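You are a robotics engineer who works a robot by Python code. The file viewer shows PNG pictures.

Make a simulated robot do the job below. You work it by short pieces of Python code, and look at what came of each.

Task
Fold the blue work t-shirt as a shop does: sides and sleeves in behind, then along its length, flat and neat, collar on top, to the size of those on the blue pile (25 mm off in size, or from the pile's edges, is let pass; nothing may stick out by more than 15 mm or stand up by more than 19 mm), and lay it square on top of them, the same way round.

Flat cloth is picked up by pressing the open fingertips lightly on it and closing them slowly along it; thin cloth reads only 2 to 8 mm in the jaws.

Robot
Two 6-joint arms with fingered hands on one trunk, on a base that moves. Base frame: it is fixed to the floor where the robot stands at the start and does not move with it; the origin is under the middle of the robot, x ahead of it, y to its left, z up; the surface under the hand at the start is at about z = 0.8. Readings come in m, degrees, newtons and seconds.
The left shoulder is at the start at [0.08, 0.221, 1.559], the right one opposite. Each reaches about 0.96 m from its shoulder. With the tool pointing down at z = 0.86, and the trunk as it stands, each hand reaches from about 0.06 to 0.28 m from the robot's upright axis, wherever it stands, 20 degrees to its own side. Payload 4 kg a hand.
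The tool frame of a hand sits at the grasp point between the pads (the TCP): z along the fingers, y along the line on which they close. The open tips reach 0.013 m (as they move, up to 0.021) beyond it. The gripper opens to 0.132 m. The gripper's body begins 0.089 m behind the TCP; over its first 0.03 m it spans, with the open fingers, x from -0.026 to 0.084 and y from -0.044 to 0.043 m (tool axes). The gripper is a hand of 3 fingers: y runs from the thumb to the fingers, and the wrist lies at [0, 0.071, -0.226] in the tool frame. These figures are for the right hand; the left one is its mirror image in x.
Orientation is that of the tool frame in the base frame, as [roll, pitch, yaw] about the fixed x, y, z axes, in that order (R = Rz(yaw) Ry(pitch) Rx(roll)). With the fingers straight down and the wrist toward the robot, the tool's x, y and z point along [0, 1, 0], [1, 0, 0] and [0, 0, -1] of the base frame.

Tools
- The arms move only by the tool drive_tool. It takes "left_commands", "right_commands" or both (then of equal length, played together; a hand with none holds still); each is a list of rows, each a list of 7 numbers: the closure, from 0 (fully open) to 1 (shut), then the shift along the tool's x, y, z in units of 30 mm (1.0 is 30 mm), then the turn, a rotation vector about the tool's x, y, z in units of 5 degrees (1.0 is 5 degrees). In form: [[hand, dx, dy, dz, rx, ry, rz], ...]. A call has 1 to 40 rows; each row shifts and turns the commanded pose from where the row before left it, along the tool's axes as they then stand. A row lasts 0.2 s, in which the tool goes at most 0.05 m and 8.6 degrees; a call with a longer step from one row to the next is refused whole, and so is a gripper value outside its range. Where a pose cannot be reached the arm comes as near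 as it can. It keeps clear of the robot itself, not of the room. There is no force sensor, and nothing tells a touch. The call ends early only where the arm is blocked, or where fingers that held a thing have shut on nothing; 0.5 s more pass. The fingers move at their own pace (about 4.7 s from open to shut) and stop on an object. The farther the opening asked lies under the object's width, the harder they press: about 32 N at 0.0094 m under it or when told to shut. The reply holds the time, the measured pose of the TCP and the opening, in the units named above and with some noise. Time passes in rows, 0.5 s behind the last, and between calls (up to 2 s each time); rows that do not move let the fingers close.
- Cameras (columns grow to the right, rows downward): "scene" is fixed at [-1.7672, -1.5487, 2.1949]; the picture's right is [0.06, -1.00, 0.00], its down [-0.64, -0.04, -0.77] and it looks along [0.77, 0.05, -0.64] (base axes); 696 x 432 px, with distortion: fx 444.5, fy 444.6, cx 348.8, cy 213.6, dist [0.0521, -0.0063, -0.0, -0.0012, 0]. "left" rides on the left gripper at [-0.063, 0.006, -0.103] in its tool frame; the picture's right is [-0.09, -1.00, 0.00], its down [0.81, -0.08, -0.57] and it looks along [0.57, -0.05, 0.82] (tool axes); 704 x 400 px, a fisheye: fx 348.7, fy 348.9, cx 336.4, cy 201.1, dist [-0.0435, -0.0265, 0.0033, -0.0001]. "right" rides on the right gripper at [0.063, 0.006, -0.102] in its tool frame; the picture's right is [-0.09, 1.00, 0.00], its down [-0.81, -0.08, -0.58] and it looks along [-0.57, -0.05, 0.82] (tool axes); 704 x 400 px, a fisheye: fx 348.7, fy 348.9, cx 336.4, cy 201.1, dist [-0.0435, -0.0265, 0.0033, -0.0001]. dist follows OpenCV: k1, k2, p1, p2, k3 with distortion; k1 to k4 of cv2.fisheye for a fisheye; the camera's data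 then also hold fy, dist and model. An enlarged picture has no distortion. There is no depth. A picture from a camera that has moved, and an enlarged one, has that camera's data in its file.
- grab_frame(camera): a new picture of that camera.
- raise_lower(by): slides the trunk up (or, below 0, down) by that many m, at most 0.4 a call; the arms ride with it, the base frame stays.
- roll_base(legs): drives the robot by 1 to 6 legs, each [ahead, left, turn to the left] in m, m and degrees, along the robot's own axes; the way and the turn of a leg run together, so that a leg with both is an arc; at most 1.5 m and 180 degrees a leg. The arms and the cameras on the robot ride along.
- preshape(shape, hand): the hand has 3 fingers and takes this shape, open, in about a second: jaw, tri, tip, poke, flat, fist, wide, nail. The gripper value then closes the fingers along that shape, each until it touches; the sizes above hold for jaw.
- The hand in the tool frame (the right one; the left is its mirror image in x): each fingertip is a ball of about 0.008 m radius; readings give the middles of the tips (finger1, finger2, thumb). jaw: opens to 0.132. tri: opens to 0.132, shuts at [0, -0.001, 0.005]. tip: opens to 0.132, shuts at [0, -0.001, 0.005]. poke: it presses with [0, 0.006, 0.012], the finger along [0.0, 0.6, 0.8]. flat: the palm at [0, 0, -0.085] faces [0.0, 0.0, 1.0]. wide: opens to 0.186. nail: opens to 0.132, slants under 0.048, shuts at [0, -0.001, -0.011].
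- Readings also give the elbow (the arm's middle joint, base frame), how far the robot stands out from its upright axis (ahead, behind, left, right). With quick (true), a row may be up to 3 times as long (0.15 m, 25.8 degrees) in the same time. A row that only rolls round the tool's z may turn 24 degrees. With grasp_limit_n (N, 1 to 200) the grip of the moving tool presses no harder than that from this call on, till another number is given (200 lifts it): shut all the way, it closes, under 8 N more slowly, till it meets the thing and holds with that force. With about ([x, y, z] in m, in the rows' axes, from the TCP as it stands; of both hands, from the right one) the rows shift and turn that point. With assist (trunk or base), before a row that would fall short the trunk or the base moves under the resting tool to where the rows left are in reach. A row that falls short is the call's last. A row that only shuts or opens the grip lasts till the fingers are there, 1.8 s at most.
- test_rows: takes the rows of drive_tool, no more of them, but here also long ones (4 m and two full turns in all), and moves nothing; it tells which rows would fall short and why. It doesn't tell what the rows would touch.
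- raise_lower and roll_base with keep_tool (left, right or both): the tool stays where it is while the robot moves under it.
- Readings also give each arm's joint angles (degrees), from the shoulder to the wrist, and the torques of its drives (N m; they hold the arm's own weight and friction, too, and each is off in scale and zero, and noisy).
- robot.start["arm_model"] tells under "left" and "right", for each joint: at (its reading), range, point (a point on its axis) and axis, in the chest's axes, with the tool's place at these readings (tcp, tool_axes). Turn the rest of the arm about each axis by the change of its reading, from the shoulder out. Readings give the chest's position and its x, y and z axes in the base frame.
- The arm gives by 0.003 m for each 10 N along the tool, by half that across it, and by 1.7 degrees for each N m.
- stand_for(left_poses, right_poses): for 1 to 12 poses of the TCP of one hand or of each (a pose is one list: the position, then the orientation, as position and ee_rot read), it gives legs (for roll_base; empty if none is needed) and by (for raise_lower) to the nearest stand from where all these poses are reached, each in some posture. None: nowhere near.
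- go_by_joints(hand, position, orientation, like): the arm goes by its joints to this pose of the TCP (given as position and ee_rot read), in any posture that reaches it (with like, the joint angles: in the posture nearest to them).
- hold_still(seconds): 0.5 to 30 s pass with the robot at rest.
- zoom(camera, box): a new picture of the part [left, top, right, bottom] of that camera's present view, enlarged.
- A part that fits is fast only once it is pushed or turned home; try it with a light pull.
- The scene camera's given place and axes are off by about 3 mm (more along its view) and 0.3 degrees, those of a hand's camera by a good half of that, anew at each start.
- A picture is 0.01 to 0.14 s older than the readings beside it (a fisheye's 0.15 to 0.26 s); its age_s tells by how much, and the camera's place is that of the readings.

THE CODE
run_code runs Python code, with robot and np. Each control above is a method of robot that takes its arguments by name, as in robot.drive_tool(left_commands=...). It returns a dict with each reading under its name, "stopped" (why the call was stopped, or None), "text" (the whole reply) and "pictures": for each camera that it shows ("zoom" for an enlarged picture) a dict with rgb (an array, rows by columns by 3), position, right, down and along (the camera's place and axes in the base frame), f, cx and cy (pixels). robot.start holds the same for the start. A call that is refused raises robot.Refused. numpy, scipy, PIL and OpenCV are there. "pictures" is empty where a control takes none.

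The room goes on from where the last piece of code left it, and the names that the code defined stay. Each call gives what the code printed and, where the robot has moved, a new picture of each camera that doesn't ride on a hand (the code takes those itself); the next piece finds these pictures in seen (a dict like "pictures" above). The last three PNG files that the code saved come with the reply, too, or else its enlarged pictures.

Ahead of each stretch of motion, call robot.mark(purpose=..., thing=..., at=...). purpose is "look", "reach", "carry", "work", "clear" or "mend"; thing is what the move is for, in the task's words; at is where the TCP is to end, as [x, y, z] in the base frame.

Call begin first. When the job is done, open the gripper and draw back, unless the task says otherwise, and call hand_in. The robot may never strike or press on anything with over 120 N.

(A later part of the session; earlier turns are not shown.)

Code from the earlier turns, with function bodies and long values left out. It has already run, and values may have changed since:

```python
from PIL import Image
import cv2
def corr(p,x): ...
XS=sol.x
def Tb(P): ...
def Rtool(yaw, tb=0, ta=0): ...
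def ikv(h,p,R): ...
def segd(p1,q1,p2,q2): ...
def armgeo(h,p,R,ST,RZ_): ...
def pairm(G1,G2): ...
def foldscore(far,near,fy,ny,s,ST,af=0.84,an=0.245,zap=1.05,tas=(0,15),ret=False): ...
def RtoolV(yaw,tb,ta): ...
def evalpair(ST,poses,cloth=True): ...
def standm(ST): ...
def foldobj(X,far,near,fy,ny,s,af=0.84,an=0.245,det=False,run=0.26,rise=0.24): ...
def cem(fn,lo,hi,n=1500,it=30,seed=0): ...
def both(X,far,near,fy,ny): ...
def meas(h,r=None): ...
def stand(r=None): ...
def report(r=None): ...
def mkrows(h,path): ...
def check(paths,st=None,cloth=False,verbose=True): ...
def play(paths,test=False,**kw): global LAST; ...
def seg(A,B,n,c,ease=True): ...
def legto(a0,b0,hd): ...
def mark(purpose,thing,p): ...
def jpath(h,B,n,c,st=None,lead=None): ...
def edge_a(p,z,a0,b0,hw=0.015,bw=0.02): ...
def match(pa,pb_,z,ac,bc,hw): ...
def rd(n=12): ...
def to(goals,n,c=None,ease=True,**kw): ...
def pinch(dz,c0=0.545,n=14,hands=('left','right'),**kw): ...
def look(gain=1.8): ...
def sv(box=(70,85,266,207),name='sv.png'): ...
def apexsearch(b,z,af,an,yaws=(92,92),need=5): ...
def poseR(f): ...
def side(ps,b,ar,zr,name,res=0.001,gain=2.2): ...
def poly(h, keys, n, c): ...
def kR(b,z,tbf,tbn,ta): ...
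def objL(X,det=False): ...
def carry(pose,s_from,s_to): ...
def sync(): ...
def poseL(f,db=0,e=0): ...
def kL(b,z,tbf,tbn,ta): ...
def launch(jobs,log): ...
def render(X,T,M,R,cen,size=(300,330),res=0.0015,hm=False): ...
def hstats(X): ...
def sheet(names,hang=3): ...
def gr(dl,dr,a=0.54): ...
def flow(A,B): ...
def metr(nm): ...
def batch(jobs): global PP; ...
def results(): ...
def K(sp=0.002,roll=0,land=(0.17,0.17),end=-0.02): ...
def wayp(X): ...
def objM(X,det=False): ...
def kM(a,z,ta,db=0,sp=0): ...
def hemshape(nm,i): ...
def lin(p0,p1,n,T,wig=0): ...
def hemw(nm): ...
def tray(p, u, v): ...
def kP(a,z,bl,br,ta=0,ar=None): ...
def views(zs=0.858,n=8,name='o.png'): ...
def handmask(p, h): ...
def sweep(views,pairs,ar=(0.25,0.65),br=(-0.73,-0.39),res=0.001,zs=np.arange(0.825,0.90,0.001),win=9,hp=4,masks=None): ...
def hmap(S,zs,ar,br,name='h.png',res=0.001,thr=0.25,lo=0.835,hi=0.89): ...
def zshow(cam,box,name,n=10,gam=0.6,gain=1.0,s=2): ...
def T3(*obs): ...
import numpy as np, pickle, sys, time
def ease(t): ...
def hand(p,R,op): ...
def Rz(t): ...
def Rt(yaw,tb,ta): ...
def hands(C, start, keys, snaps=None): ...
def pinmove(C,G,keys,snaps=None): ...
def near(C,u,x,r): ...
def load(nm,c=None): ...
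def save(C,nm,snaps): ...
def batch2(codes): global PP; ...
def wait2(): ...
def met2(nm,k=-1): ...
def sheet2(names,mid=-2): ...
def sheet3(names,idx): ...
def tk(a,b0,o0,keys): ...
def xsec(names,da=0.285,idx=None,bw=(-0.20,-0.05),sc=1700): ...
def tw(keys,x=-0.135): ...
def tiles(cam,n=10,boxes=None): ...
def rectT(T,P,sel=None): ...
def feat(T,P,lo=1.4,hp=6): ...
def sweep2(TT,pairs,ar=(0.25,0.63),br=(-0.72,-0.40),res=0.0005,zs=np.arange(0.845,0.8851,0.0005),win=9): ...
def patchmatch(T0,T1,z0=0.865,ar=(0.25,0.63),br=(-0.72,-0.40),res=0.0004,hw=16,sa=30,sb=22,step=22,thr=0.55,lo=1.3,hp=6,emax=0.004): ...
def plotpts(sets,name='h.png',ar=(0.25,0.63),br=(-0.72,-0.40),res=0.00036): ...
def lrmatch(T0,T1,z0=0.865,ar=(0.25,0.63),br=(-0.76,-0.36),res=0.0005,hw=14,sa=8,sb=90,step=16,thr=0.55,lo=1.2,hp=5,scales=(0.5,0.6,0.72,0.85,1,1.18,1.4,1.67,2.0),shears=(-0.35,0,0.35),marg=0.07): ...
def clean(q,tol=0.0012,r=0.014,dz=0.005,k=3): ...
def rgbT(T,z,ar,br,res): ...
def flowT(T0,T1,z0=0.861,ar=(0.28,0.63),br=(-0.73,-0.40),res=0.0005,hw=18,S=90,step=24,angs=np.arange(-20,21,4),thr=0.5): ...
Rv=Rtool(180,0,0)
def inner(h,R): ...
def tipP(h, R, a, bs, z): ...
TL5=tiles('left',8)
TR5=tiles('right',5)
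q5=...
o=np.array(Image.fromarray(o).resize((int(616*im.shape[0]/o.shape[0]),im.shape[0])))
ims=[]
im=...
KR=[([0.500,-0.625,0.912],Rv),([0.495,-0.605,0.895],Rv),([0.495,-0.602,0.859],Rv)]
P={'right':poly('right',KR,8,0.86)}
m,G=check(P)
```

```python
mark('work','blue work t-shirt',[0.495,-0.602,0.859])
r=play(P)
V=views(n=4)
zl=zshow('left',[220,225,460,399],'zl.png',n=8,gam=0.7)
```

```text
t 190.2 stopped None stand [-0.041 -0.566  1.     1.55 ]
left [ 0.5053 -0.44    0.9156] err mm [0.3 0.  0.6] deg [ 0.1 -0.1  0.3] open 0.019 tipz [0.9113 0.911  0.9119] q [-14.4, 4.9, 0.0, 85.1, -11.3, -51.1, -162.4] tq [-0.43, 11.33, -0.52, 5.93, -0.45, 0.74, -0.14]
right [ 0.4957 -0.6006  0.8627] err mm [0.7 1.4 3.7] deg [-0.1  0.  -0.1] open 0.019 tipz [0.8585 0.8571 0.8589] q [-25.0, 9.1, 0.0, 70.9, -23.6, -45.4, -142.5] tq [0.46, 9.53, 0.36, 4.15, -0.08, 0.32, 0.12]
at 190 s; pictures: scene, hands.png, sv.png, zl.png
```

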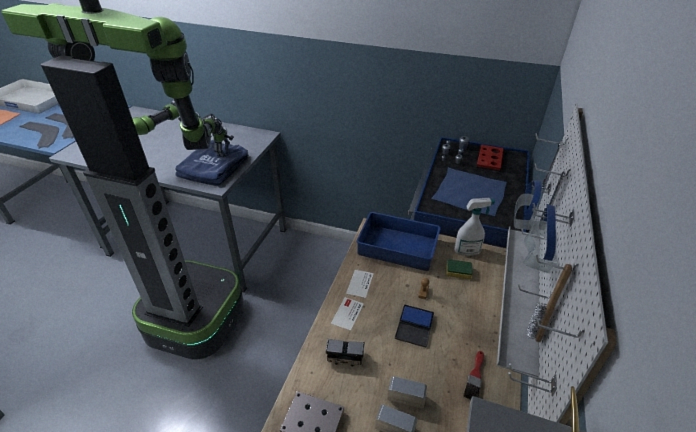

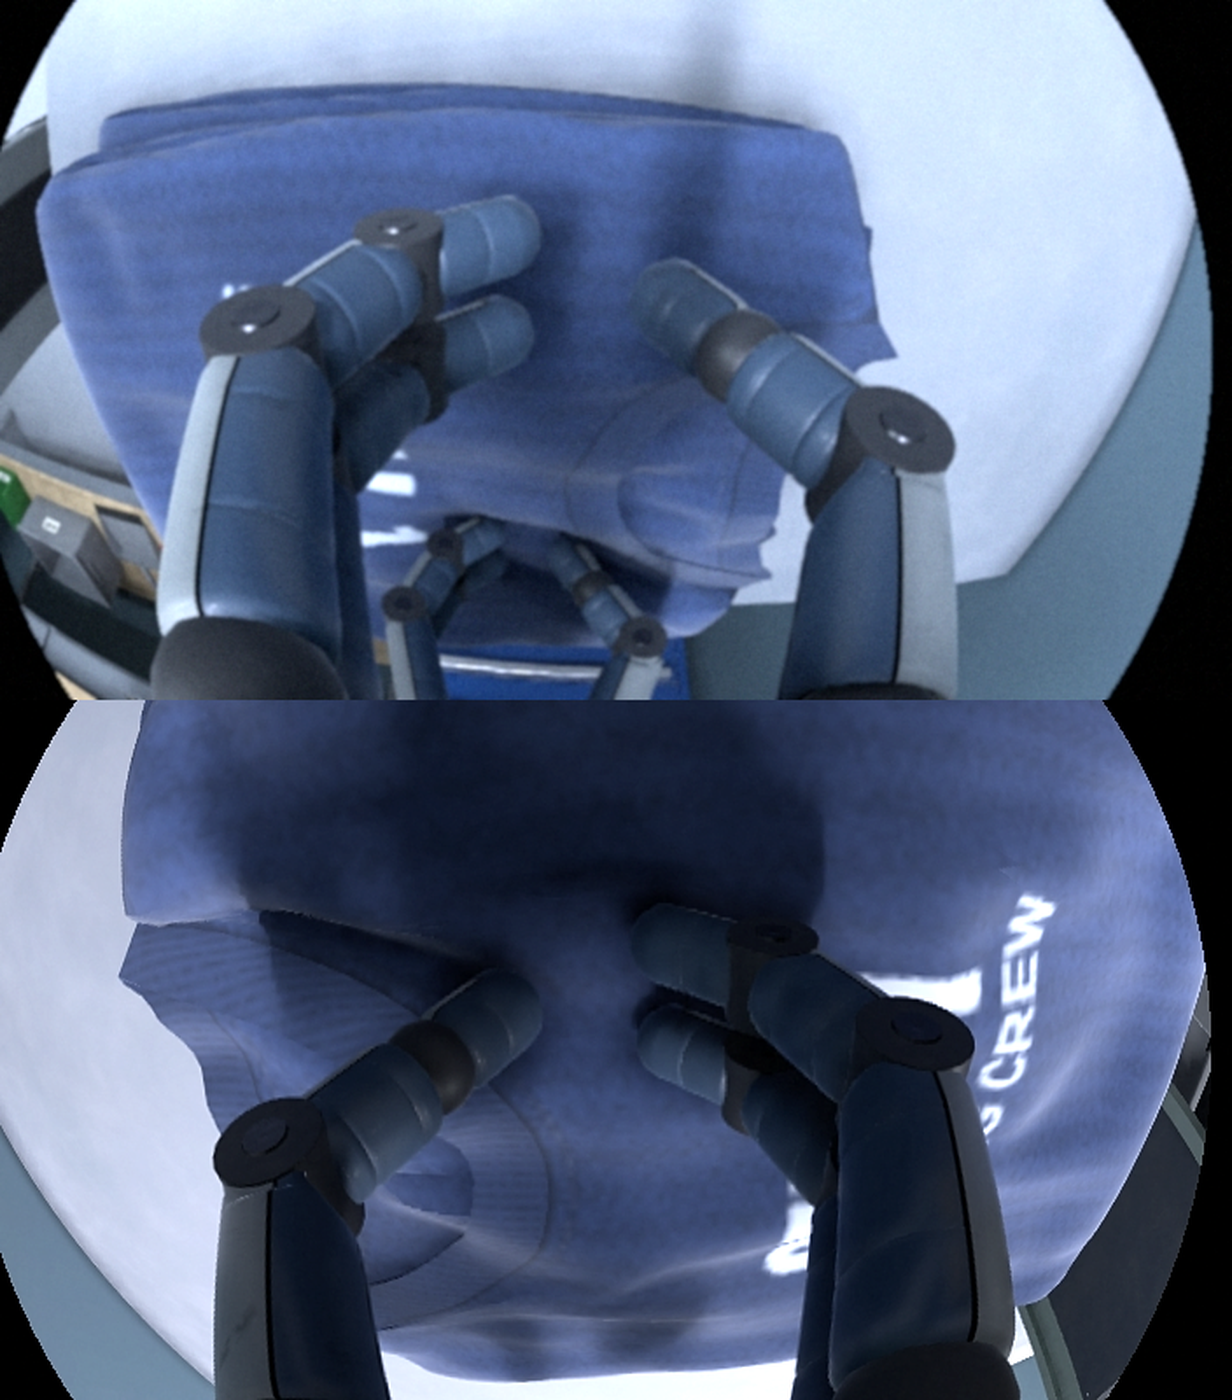

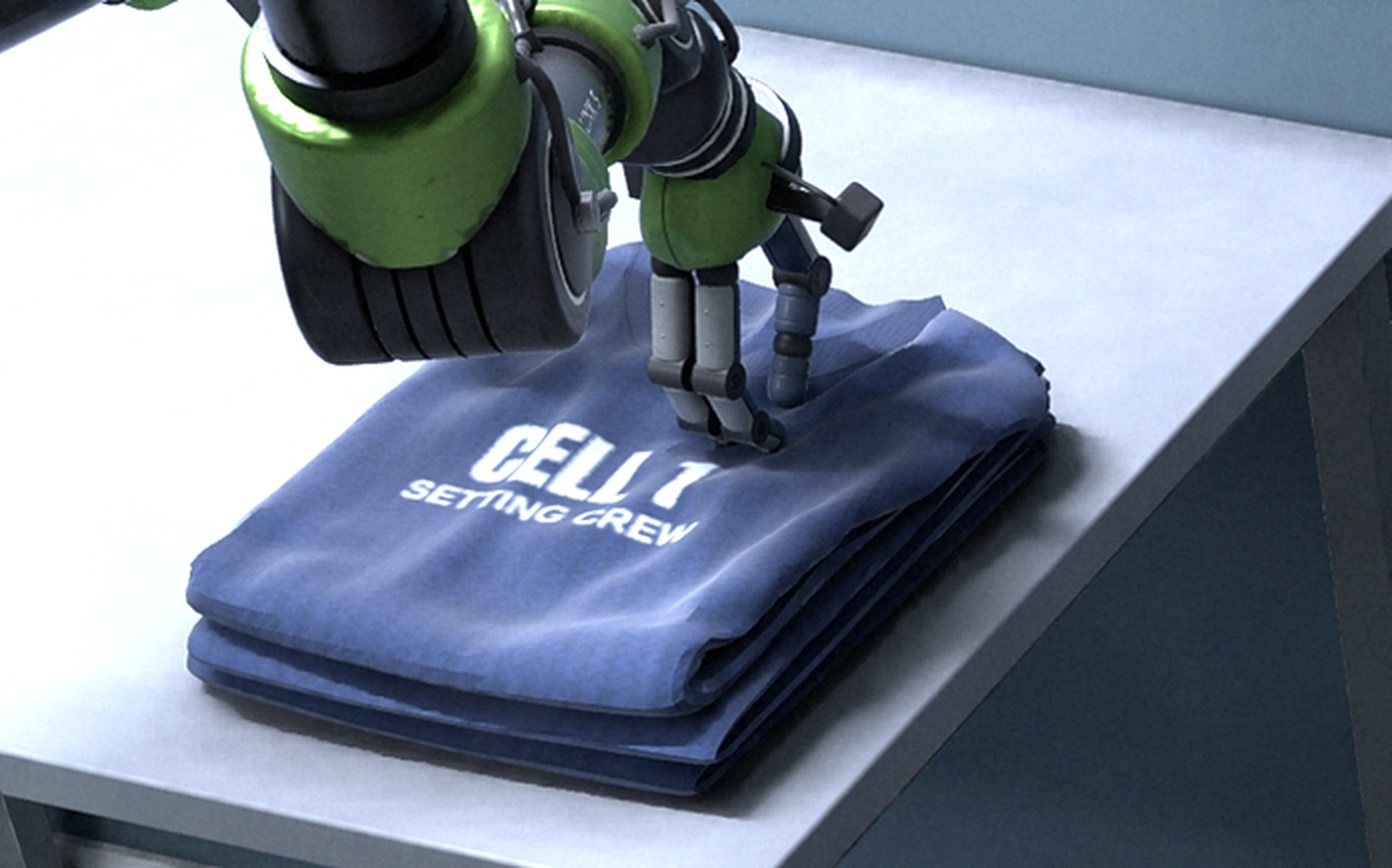

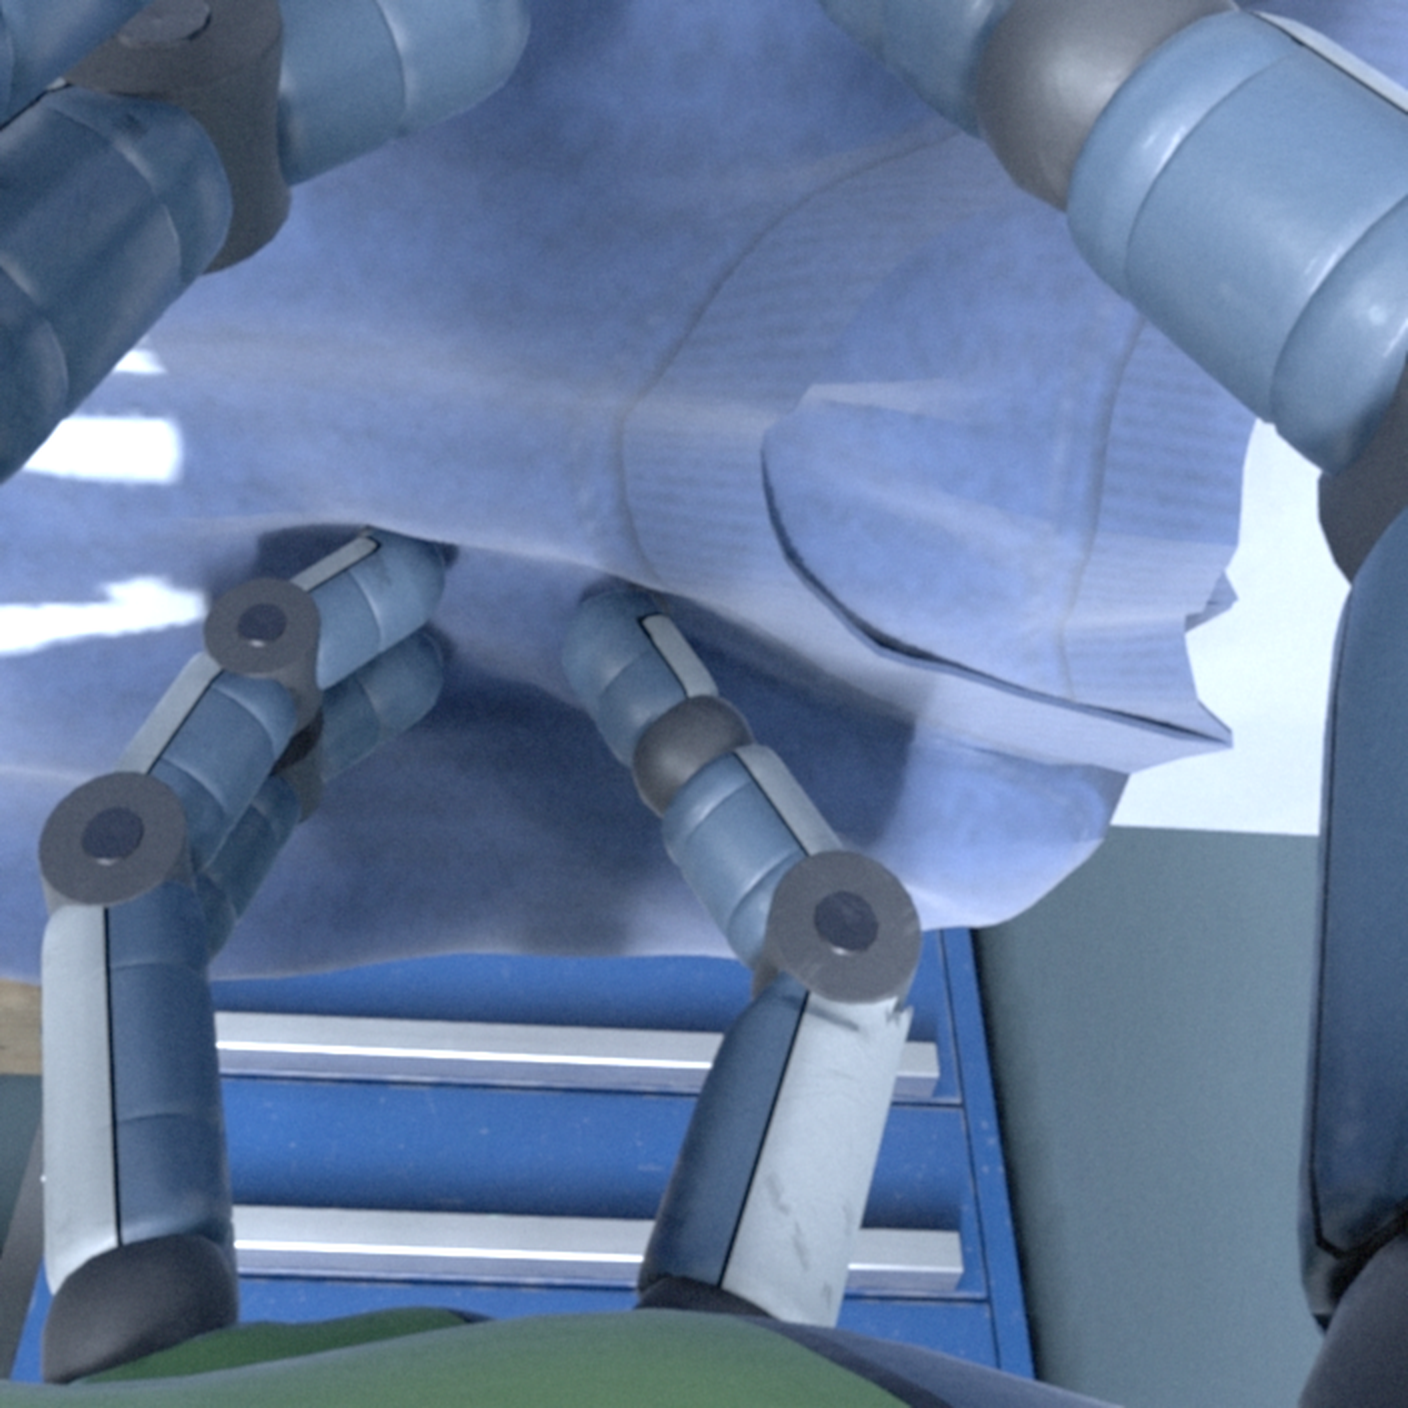

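```python
P={'right':poly('right',[([0.495,-0.602,0.90],Rv),([0.495,-0.61,0.918],Rv)],5,0.86)}
mark('clear','blue work t-shirt',[0.495,-0.61,0.918])
r=play(P)
TL6=tiles('left',8,[[195,190,405,390],[300,190,510,390],[100,190,310,390]]); TR6=tiles('right',5)
kw=dict(sa=10,step=12,hw=11,scales=(0.35,0.42,0.5,0.6,0.72,0.85,1,1.18,1.4,1.67,2.0),thr=0.6)
q6=np.vstack([lrmatch(TL6,TR6,**kw),lrmatch(TR6,TL6,**kw)*[1,1,1,1,-1]])
V=views(n=4)
plotpts([clean(q5,r=0.011,k=4),clean(q6,r=0.011,k=4)])
```

```text
t 191.8 stopped None stand [-0.041 -0.566  1.     1.55 ]
left [ 0.5059 -0.44    0.9155] err mm [0.9 0.  0.5] deg [ 0.1 -0.1  0.3] open 0.019 tipz [0.9112 0.9109 0.9118] q [-14.4, 4.9, 0.0, 85.1, -11.3, -51.2, -162.4] tq [-0.57, 11.32, -0.85, 6.11, -0.55, 0.67, -0.11]
right [ 0.4947 -0.6089  0.9186] err mm [-0.3  1.1  0.6] deg [-0.1  0.  -0.1] open 0.0168 tipz [0.9144 0.913  0.9135] q [-24.0, 6.4, 0.0, 83.8, -19.7, -54.6, -148.5] tq [0.51, 10.47, 0.95, 6.75, -0.14, 0.26, -0.05]
at 192 s; pictures: scene, hands.png, sv.png, h.png
```

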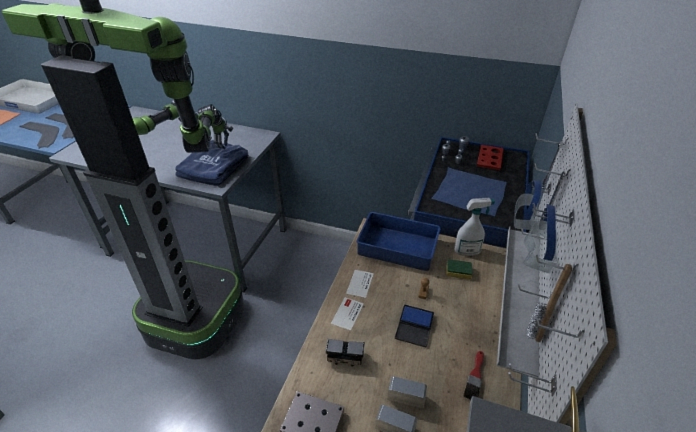

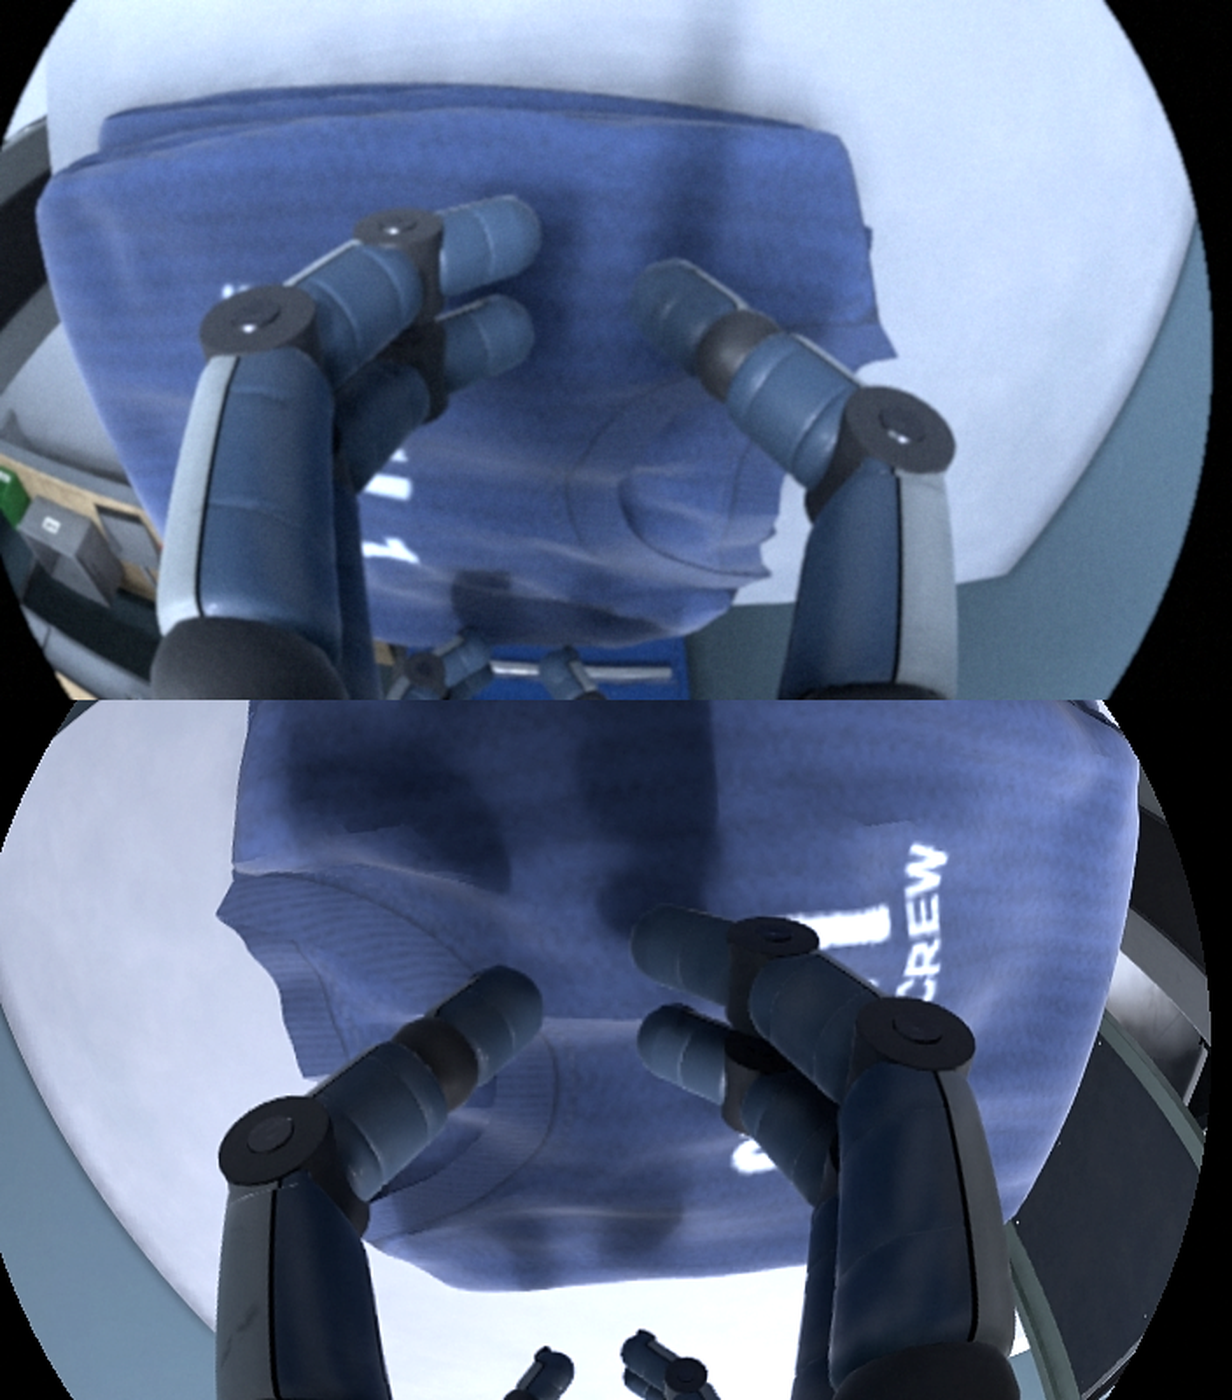

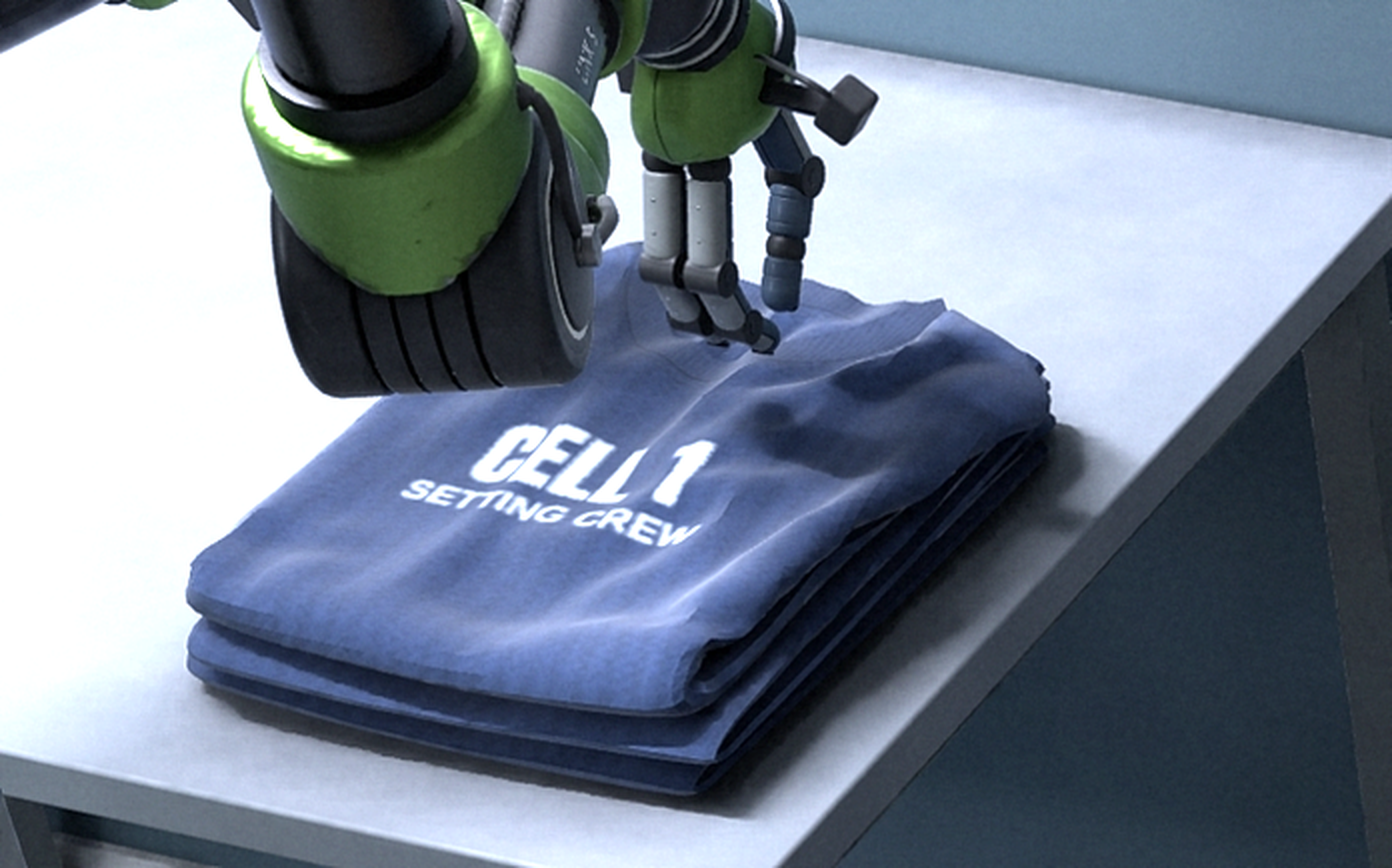

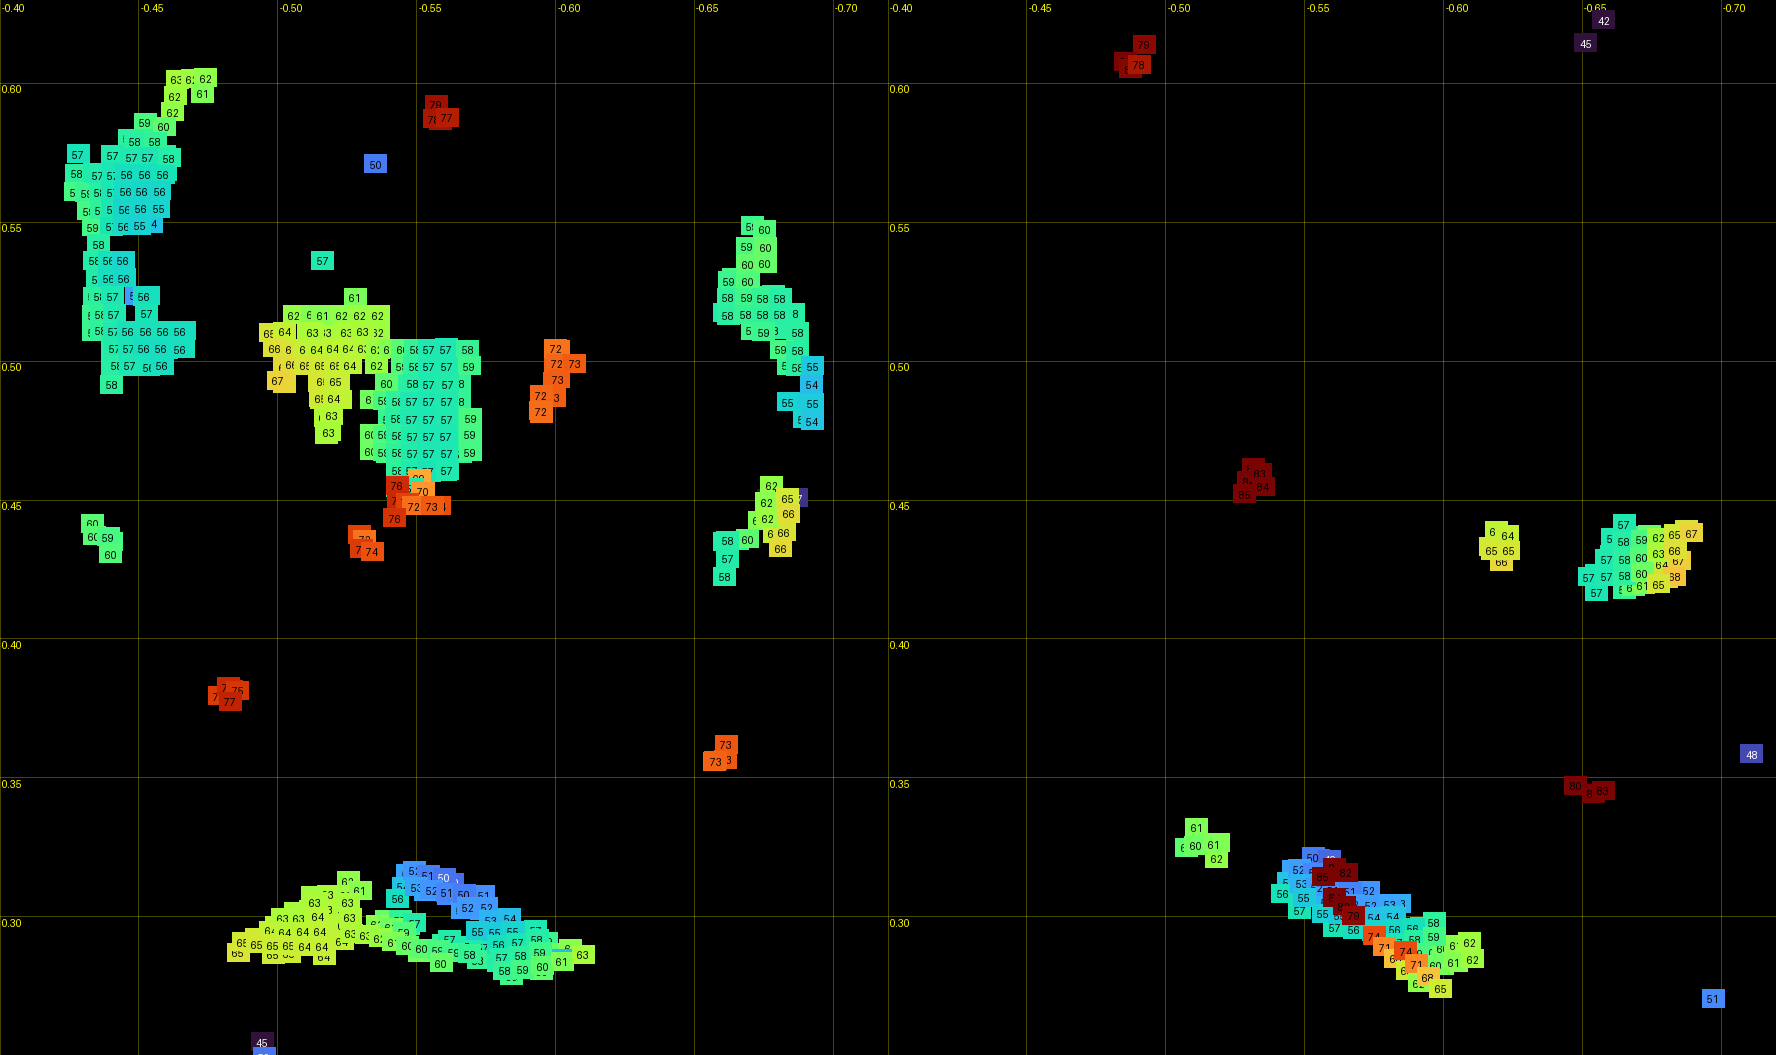

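```python
def clean2(q,tol=0.0007,r=0.011,dz=0.004,k=3):
    rng=np.random.default_rng(0); A=np.c_[np.ones(len(q)),q[:,0]-0.45,q[:,1]+0.55]; best=None
    for _ in range(3000):
        i=rng.choice(len(q),3,replace=False)
        try: w=np.linalg.solve(A[i],q[i,4])
        except: continue
        if abs(w[1])>0.03 or abs(w[2])>0.03: continue
        ok=np.abs(A@w-q[:,4])<tol
        if best is None or ok.sum()>best.sum(): best=ok; wb=w
    q=q[best]; print('inl',len(q),wb.round(4))
    D=np.linalg.norm(q[:,None,:2]-q[None,:,:2],axis=2); ok=((D<r)&(np.abs(q[:,None,2]-q[None,:,2])<dz)).sum(1)>=k
    return q[ok]
plotpts([clean2(q5),clean2(q6)])
ar_,br_=(0.41,0.63),(-0.73,-0.50)
Image.fromarray(np.hstack([rgbT(T,0.865,ar_,br_,0.00038) for T in (TL5,TL6,TR6)])).save('cmp.png')
```

```text
inl 611 [ 0.0005 -0.0044  0.0027]
inl 434 [-0.0017 -0.011  -0.0017]
at 192 s; pictures: h.png, cmp.png
```

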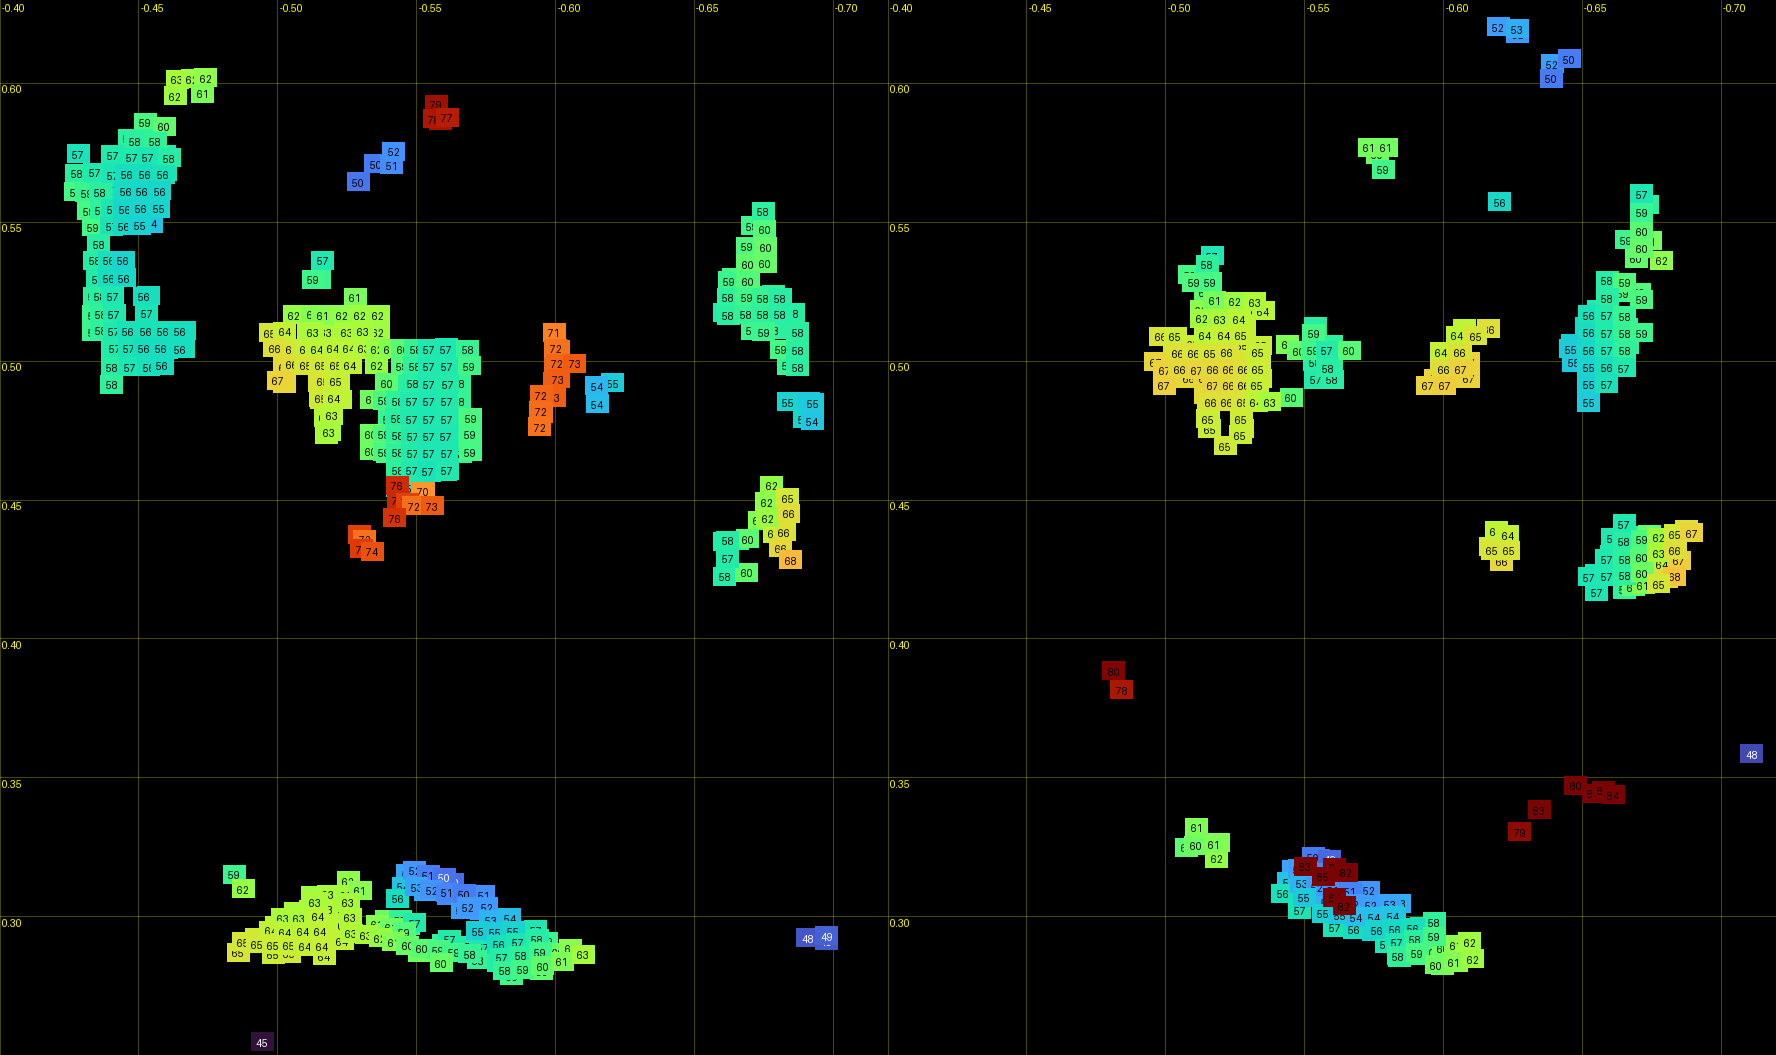

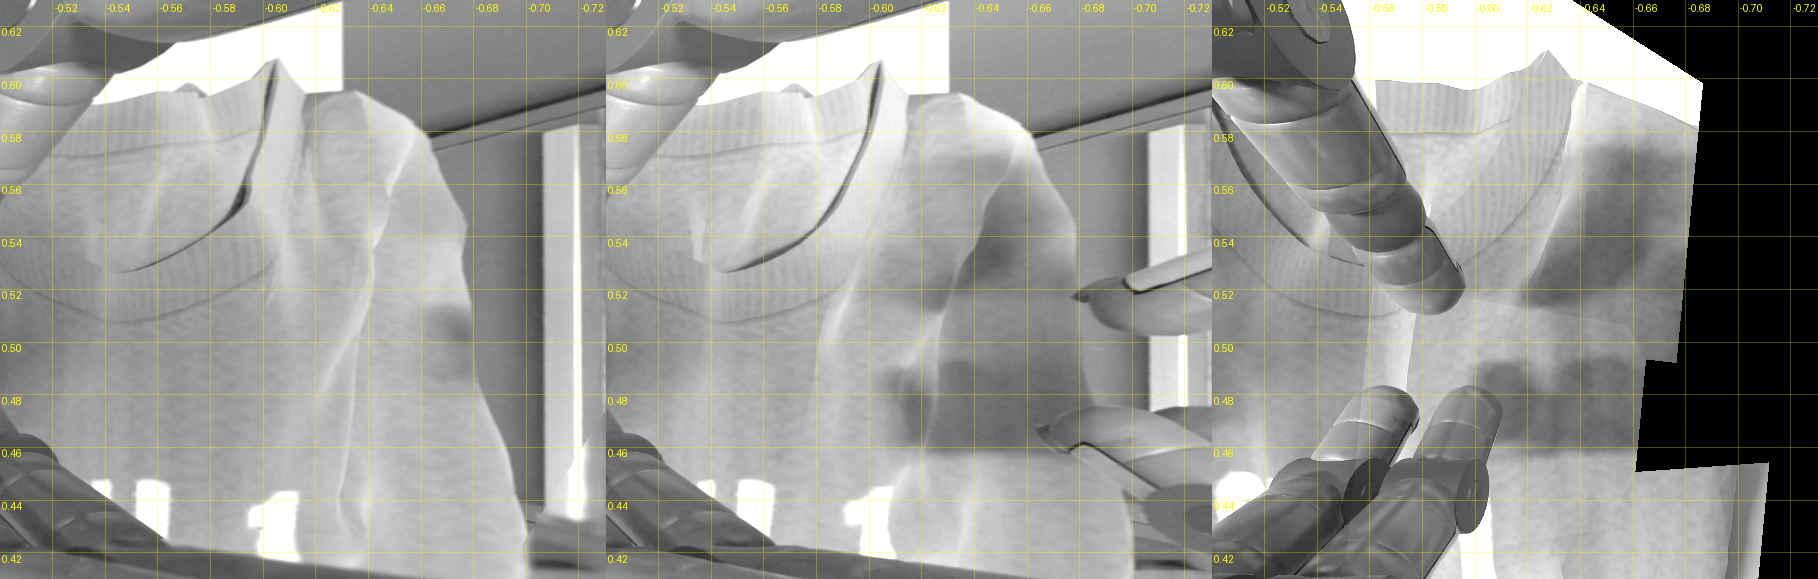

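```python
zr=zshow('right',[110,20,330,200],'zr.png',n=5,gam=0.6)
zl=zshow('left',[310,280,450,399],'zl.png',n=10,gam=0.7)
z1=corr(zshow('scene',[222,142,252,166],'z1.png',n=10,gam=0.55),XS)
```

```text
at 192 s; pictures: zr.png, zl.png, z1.png
```

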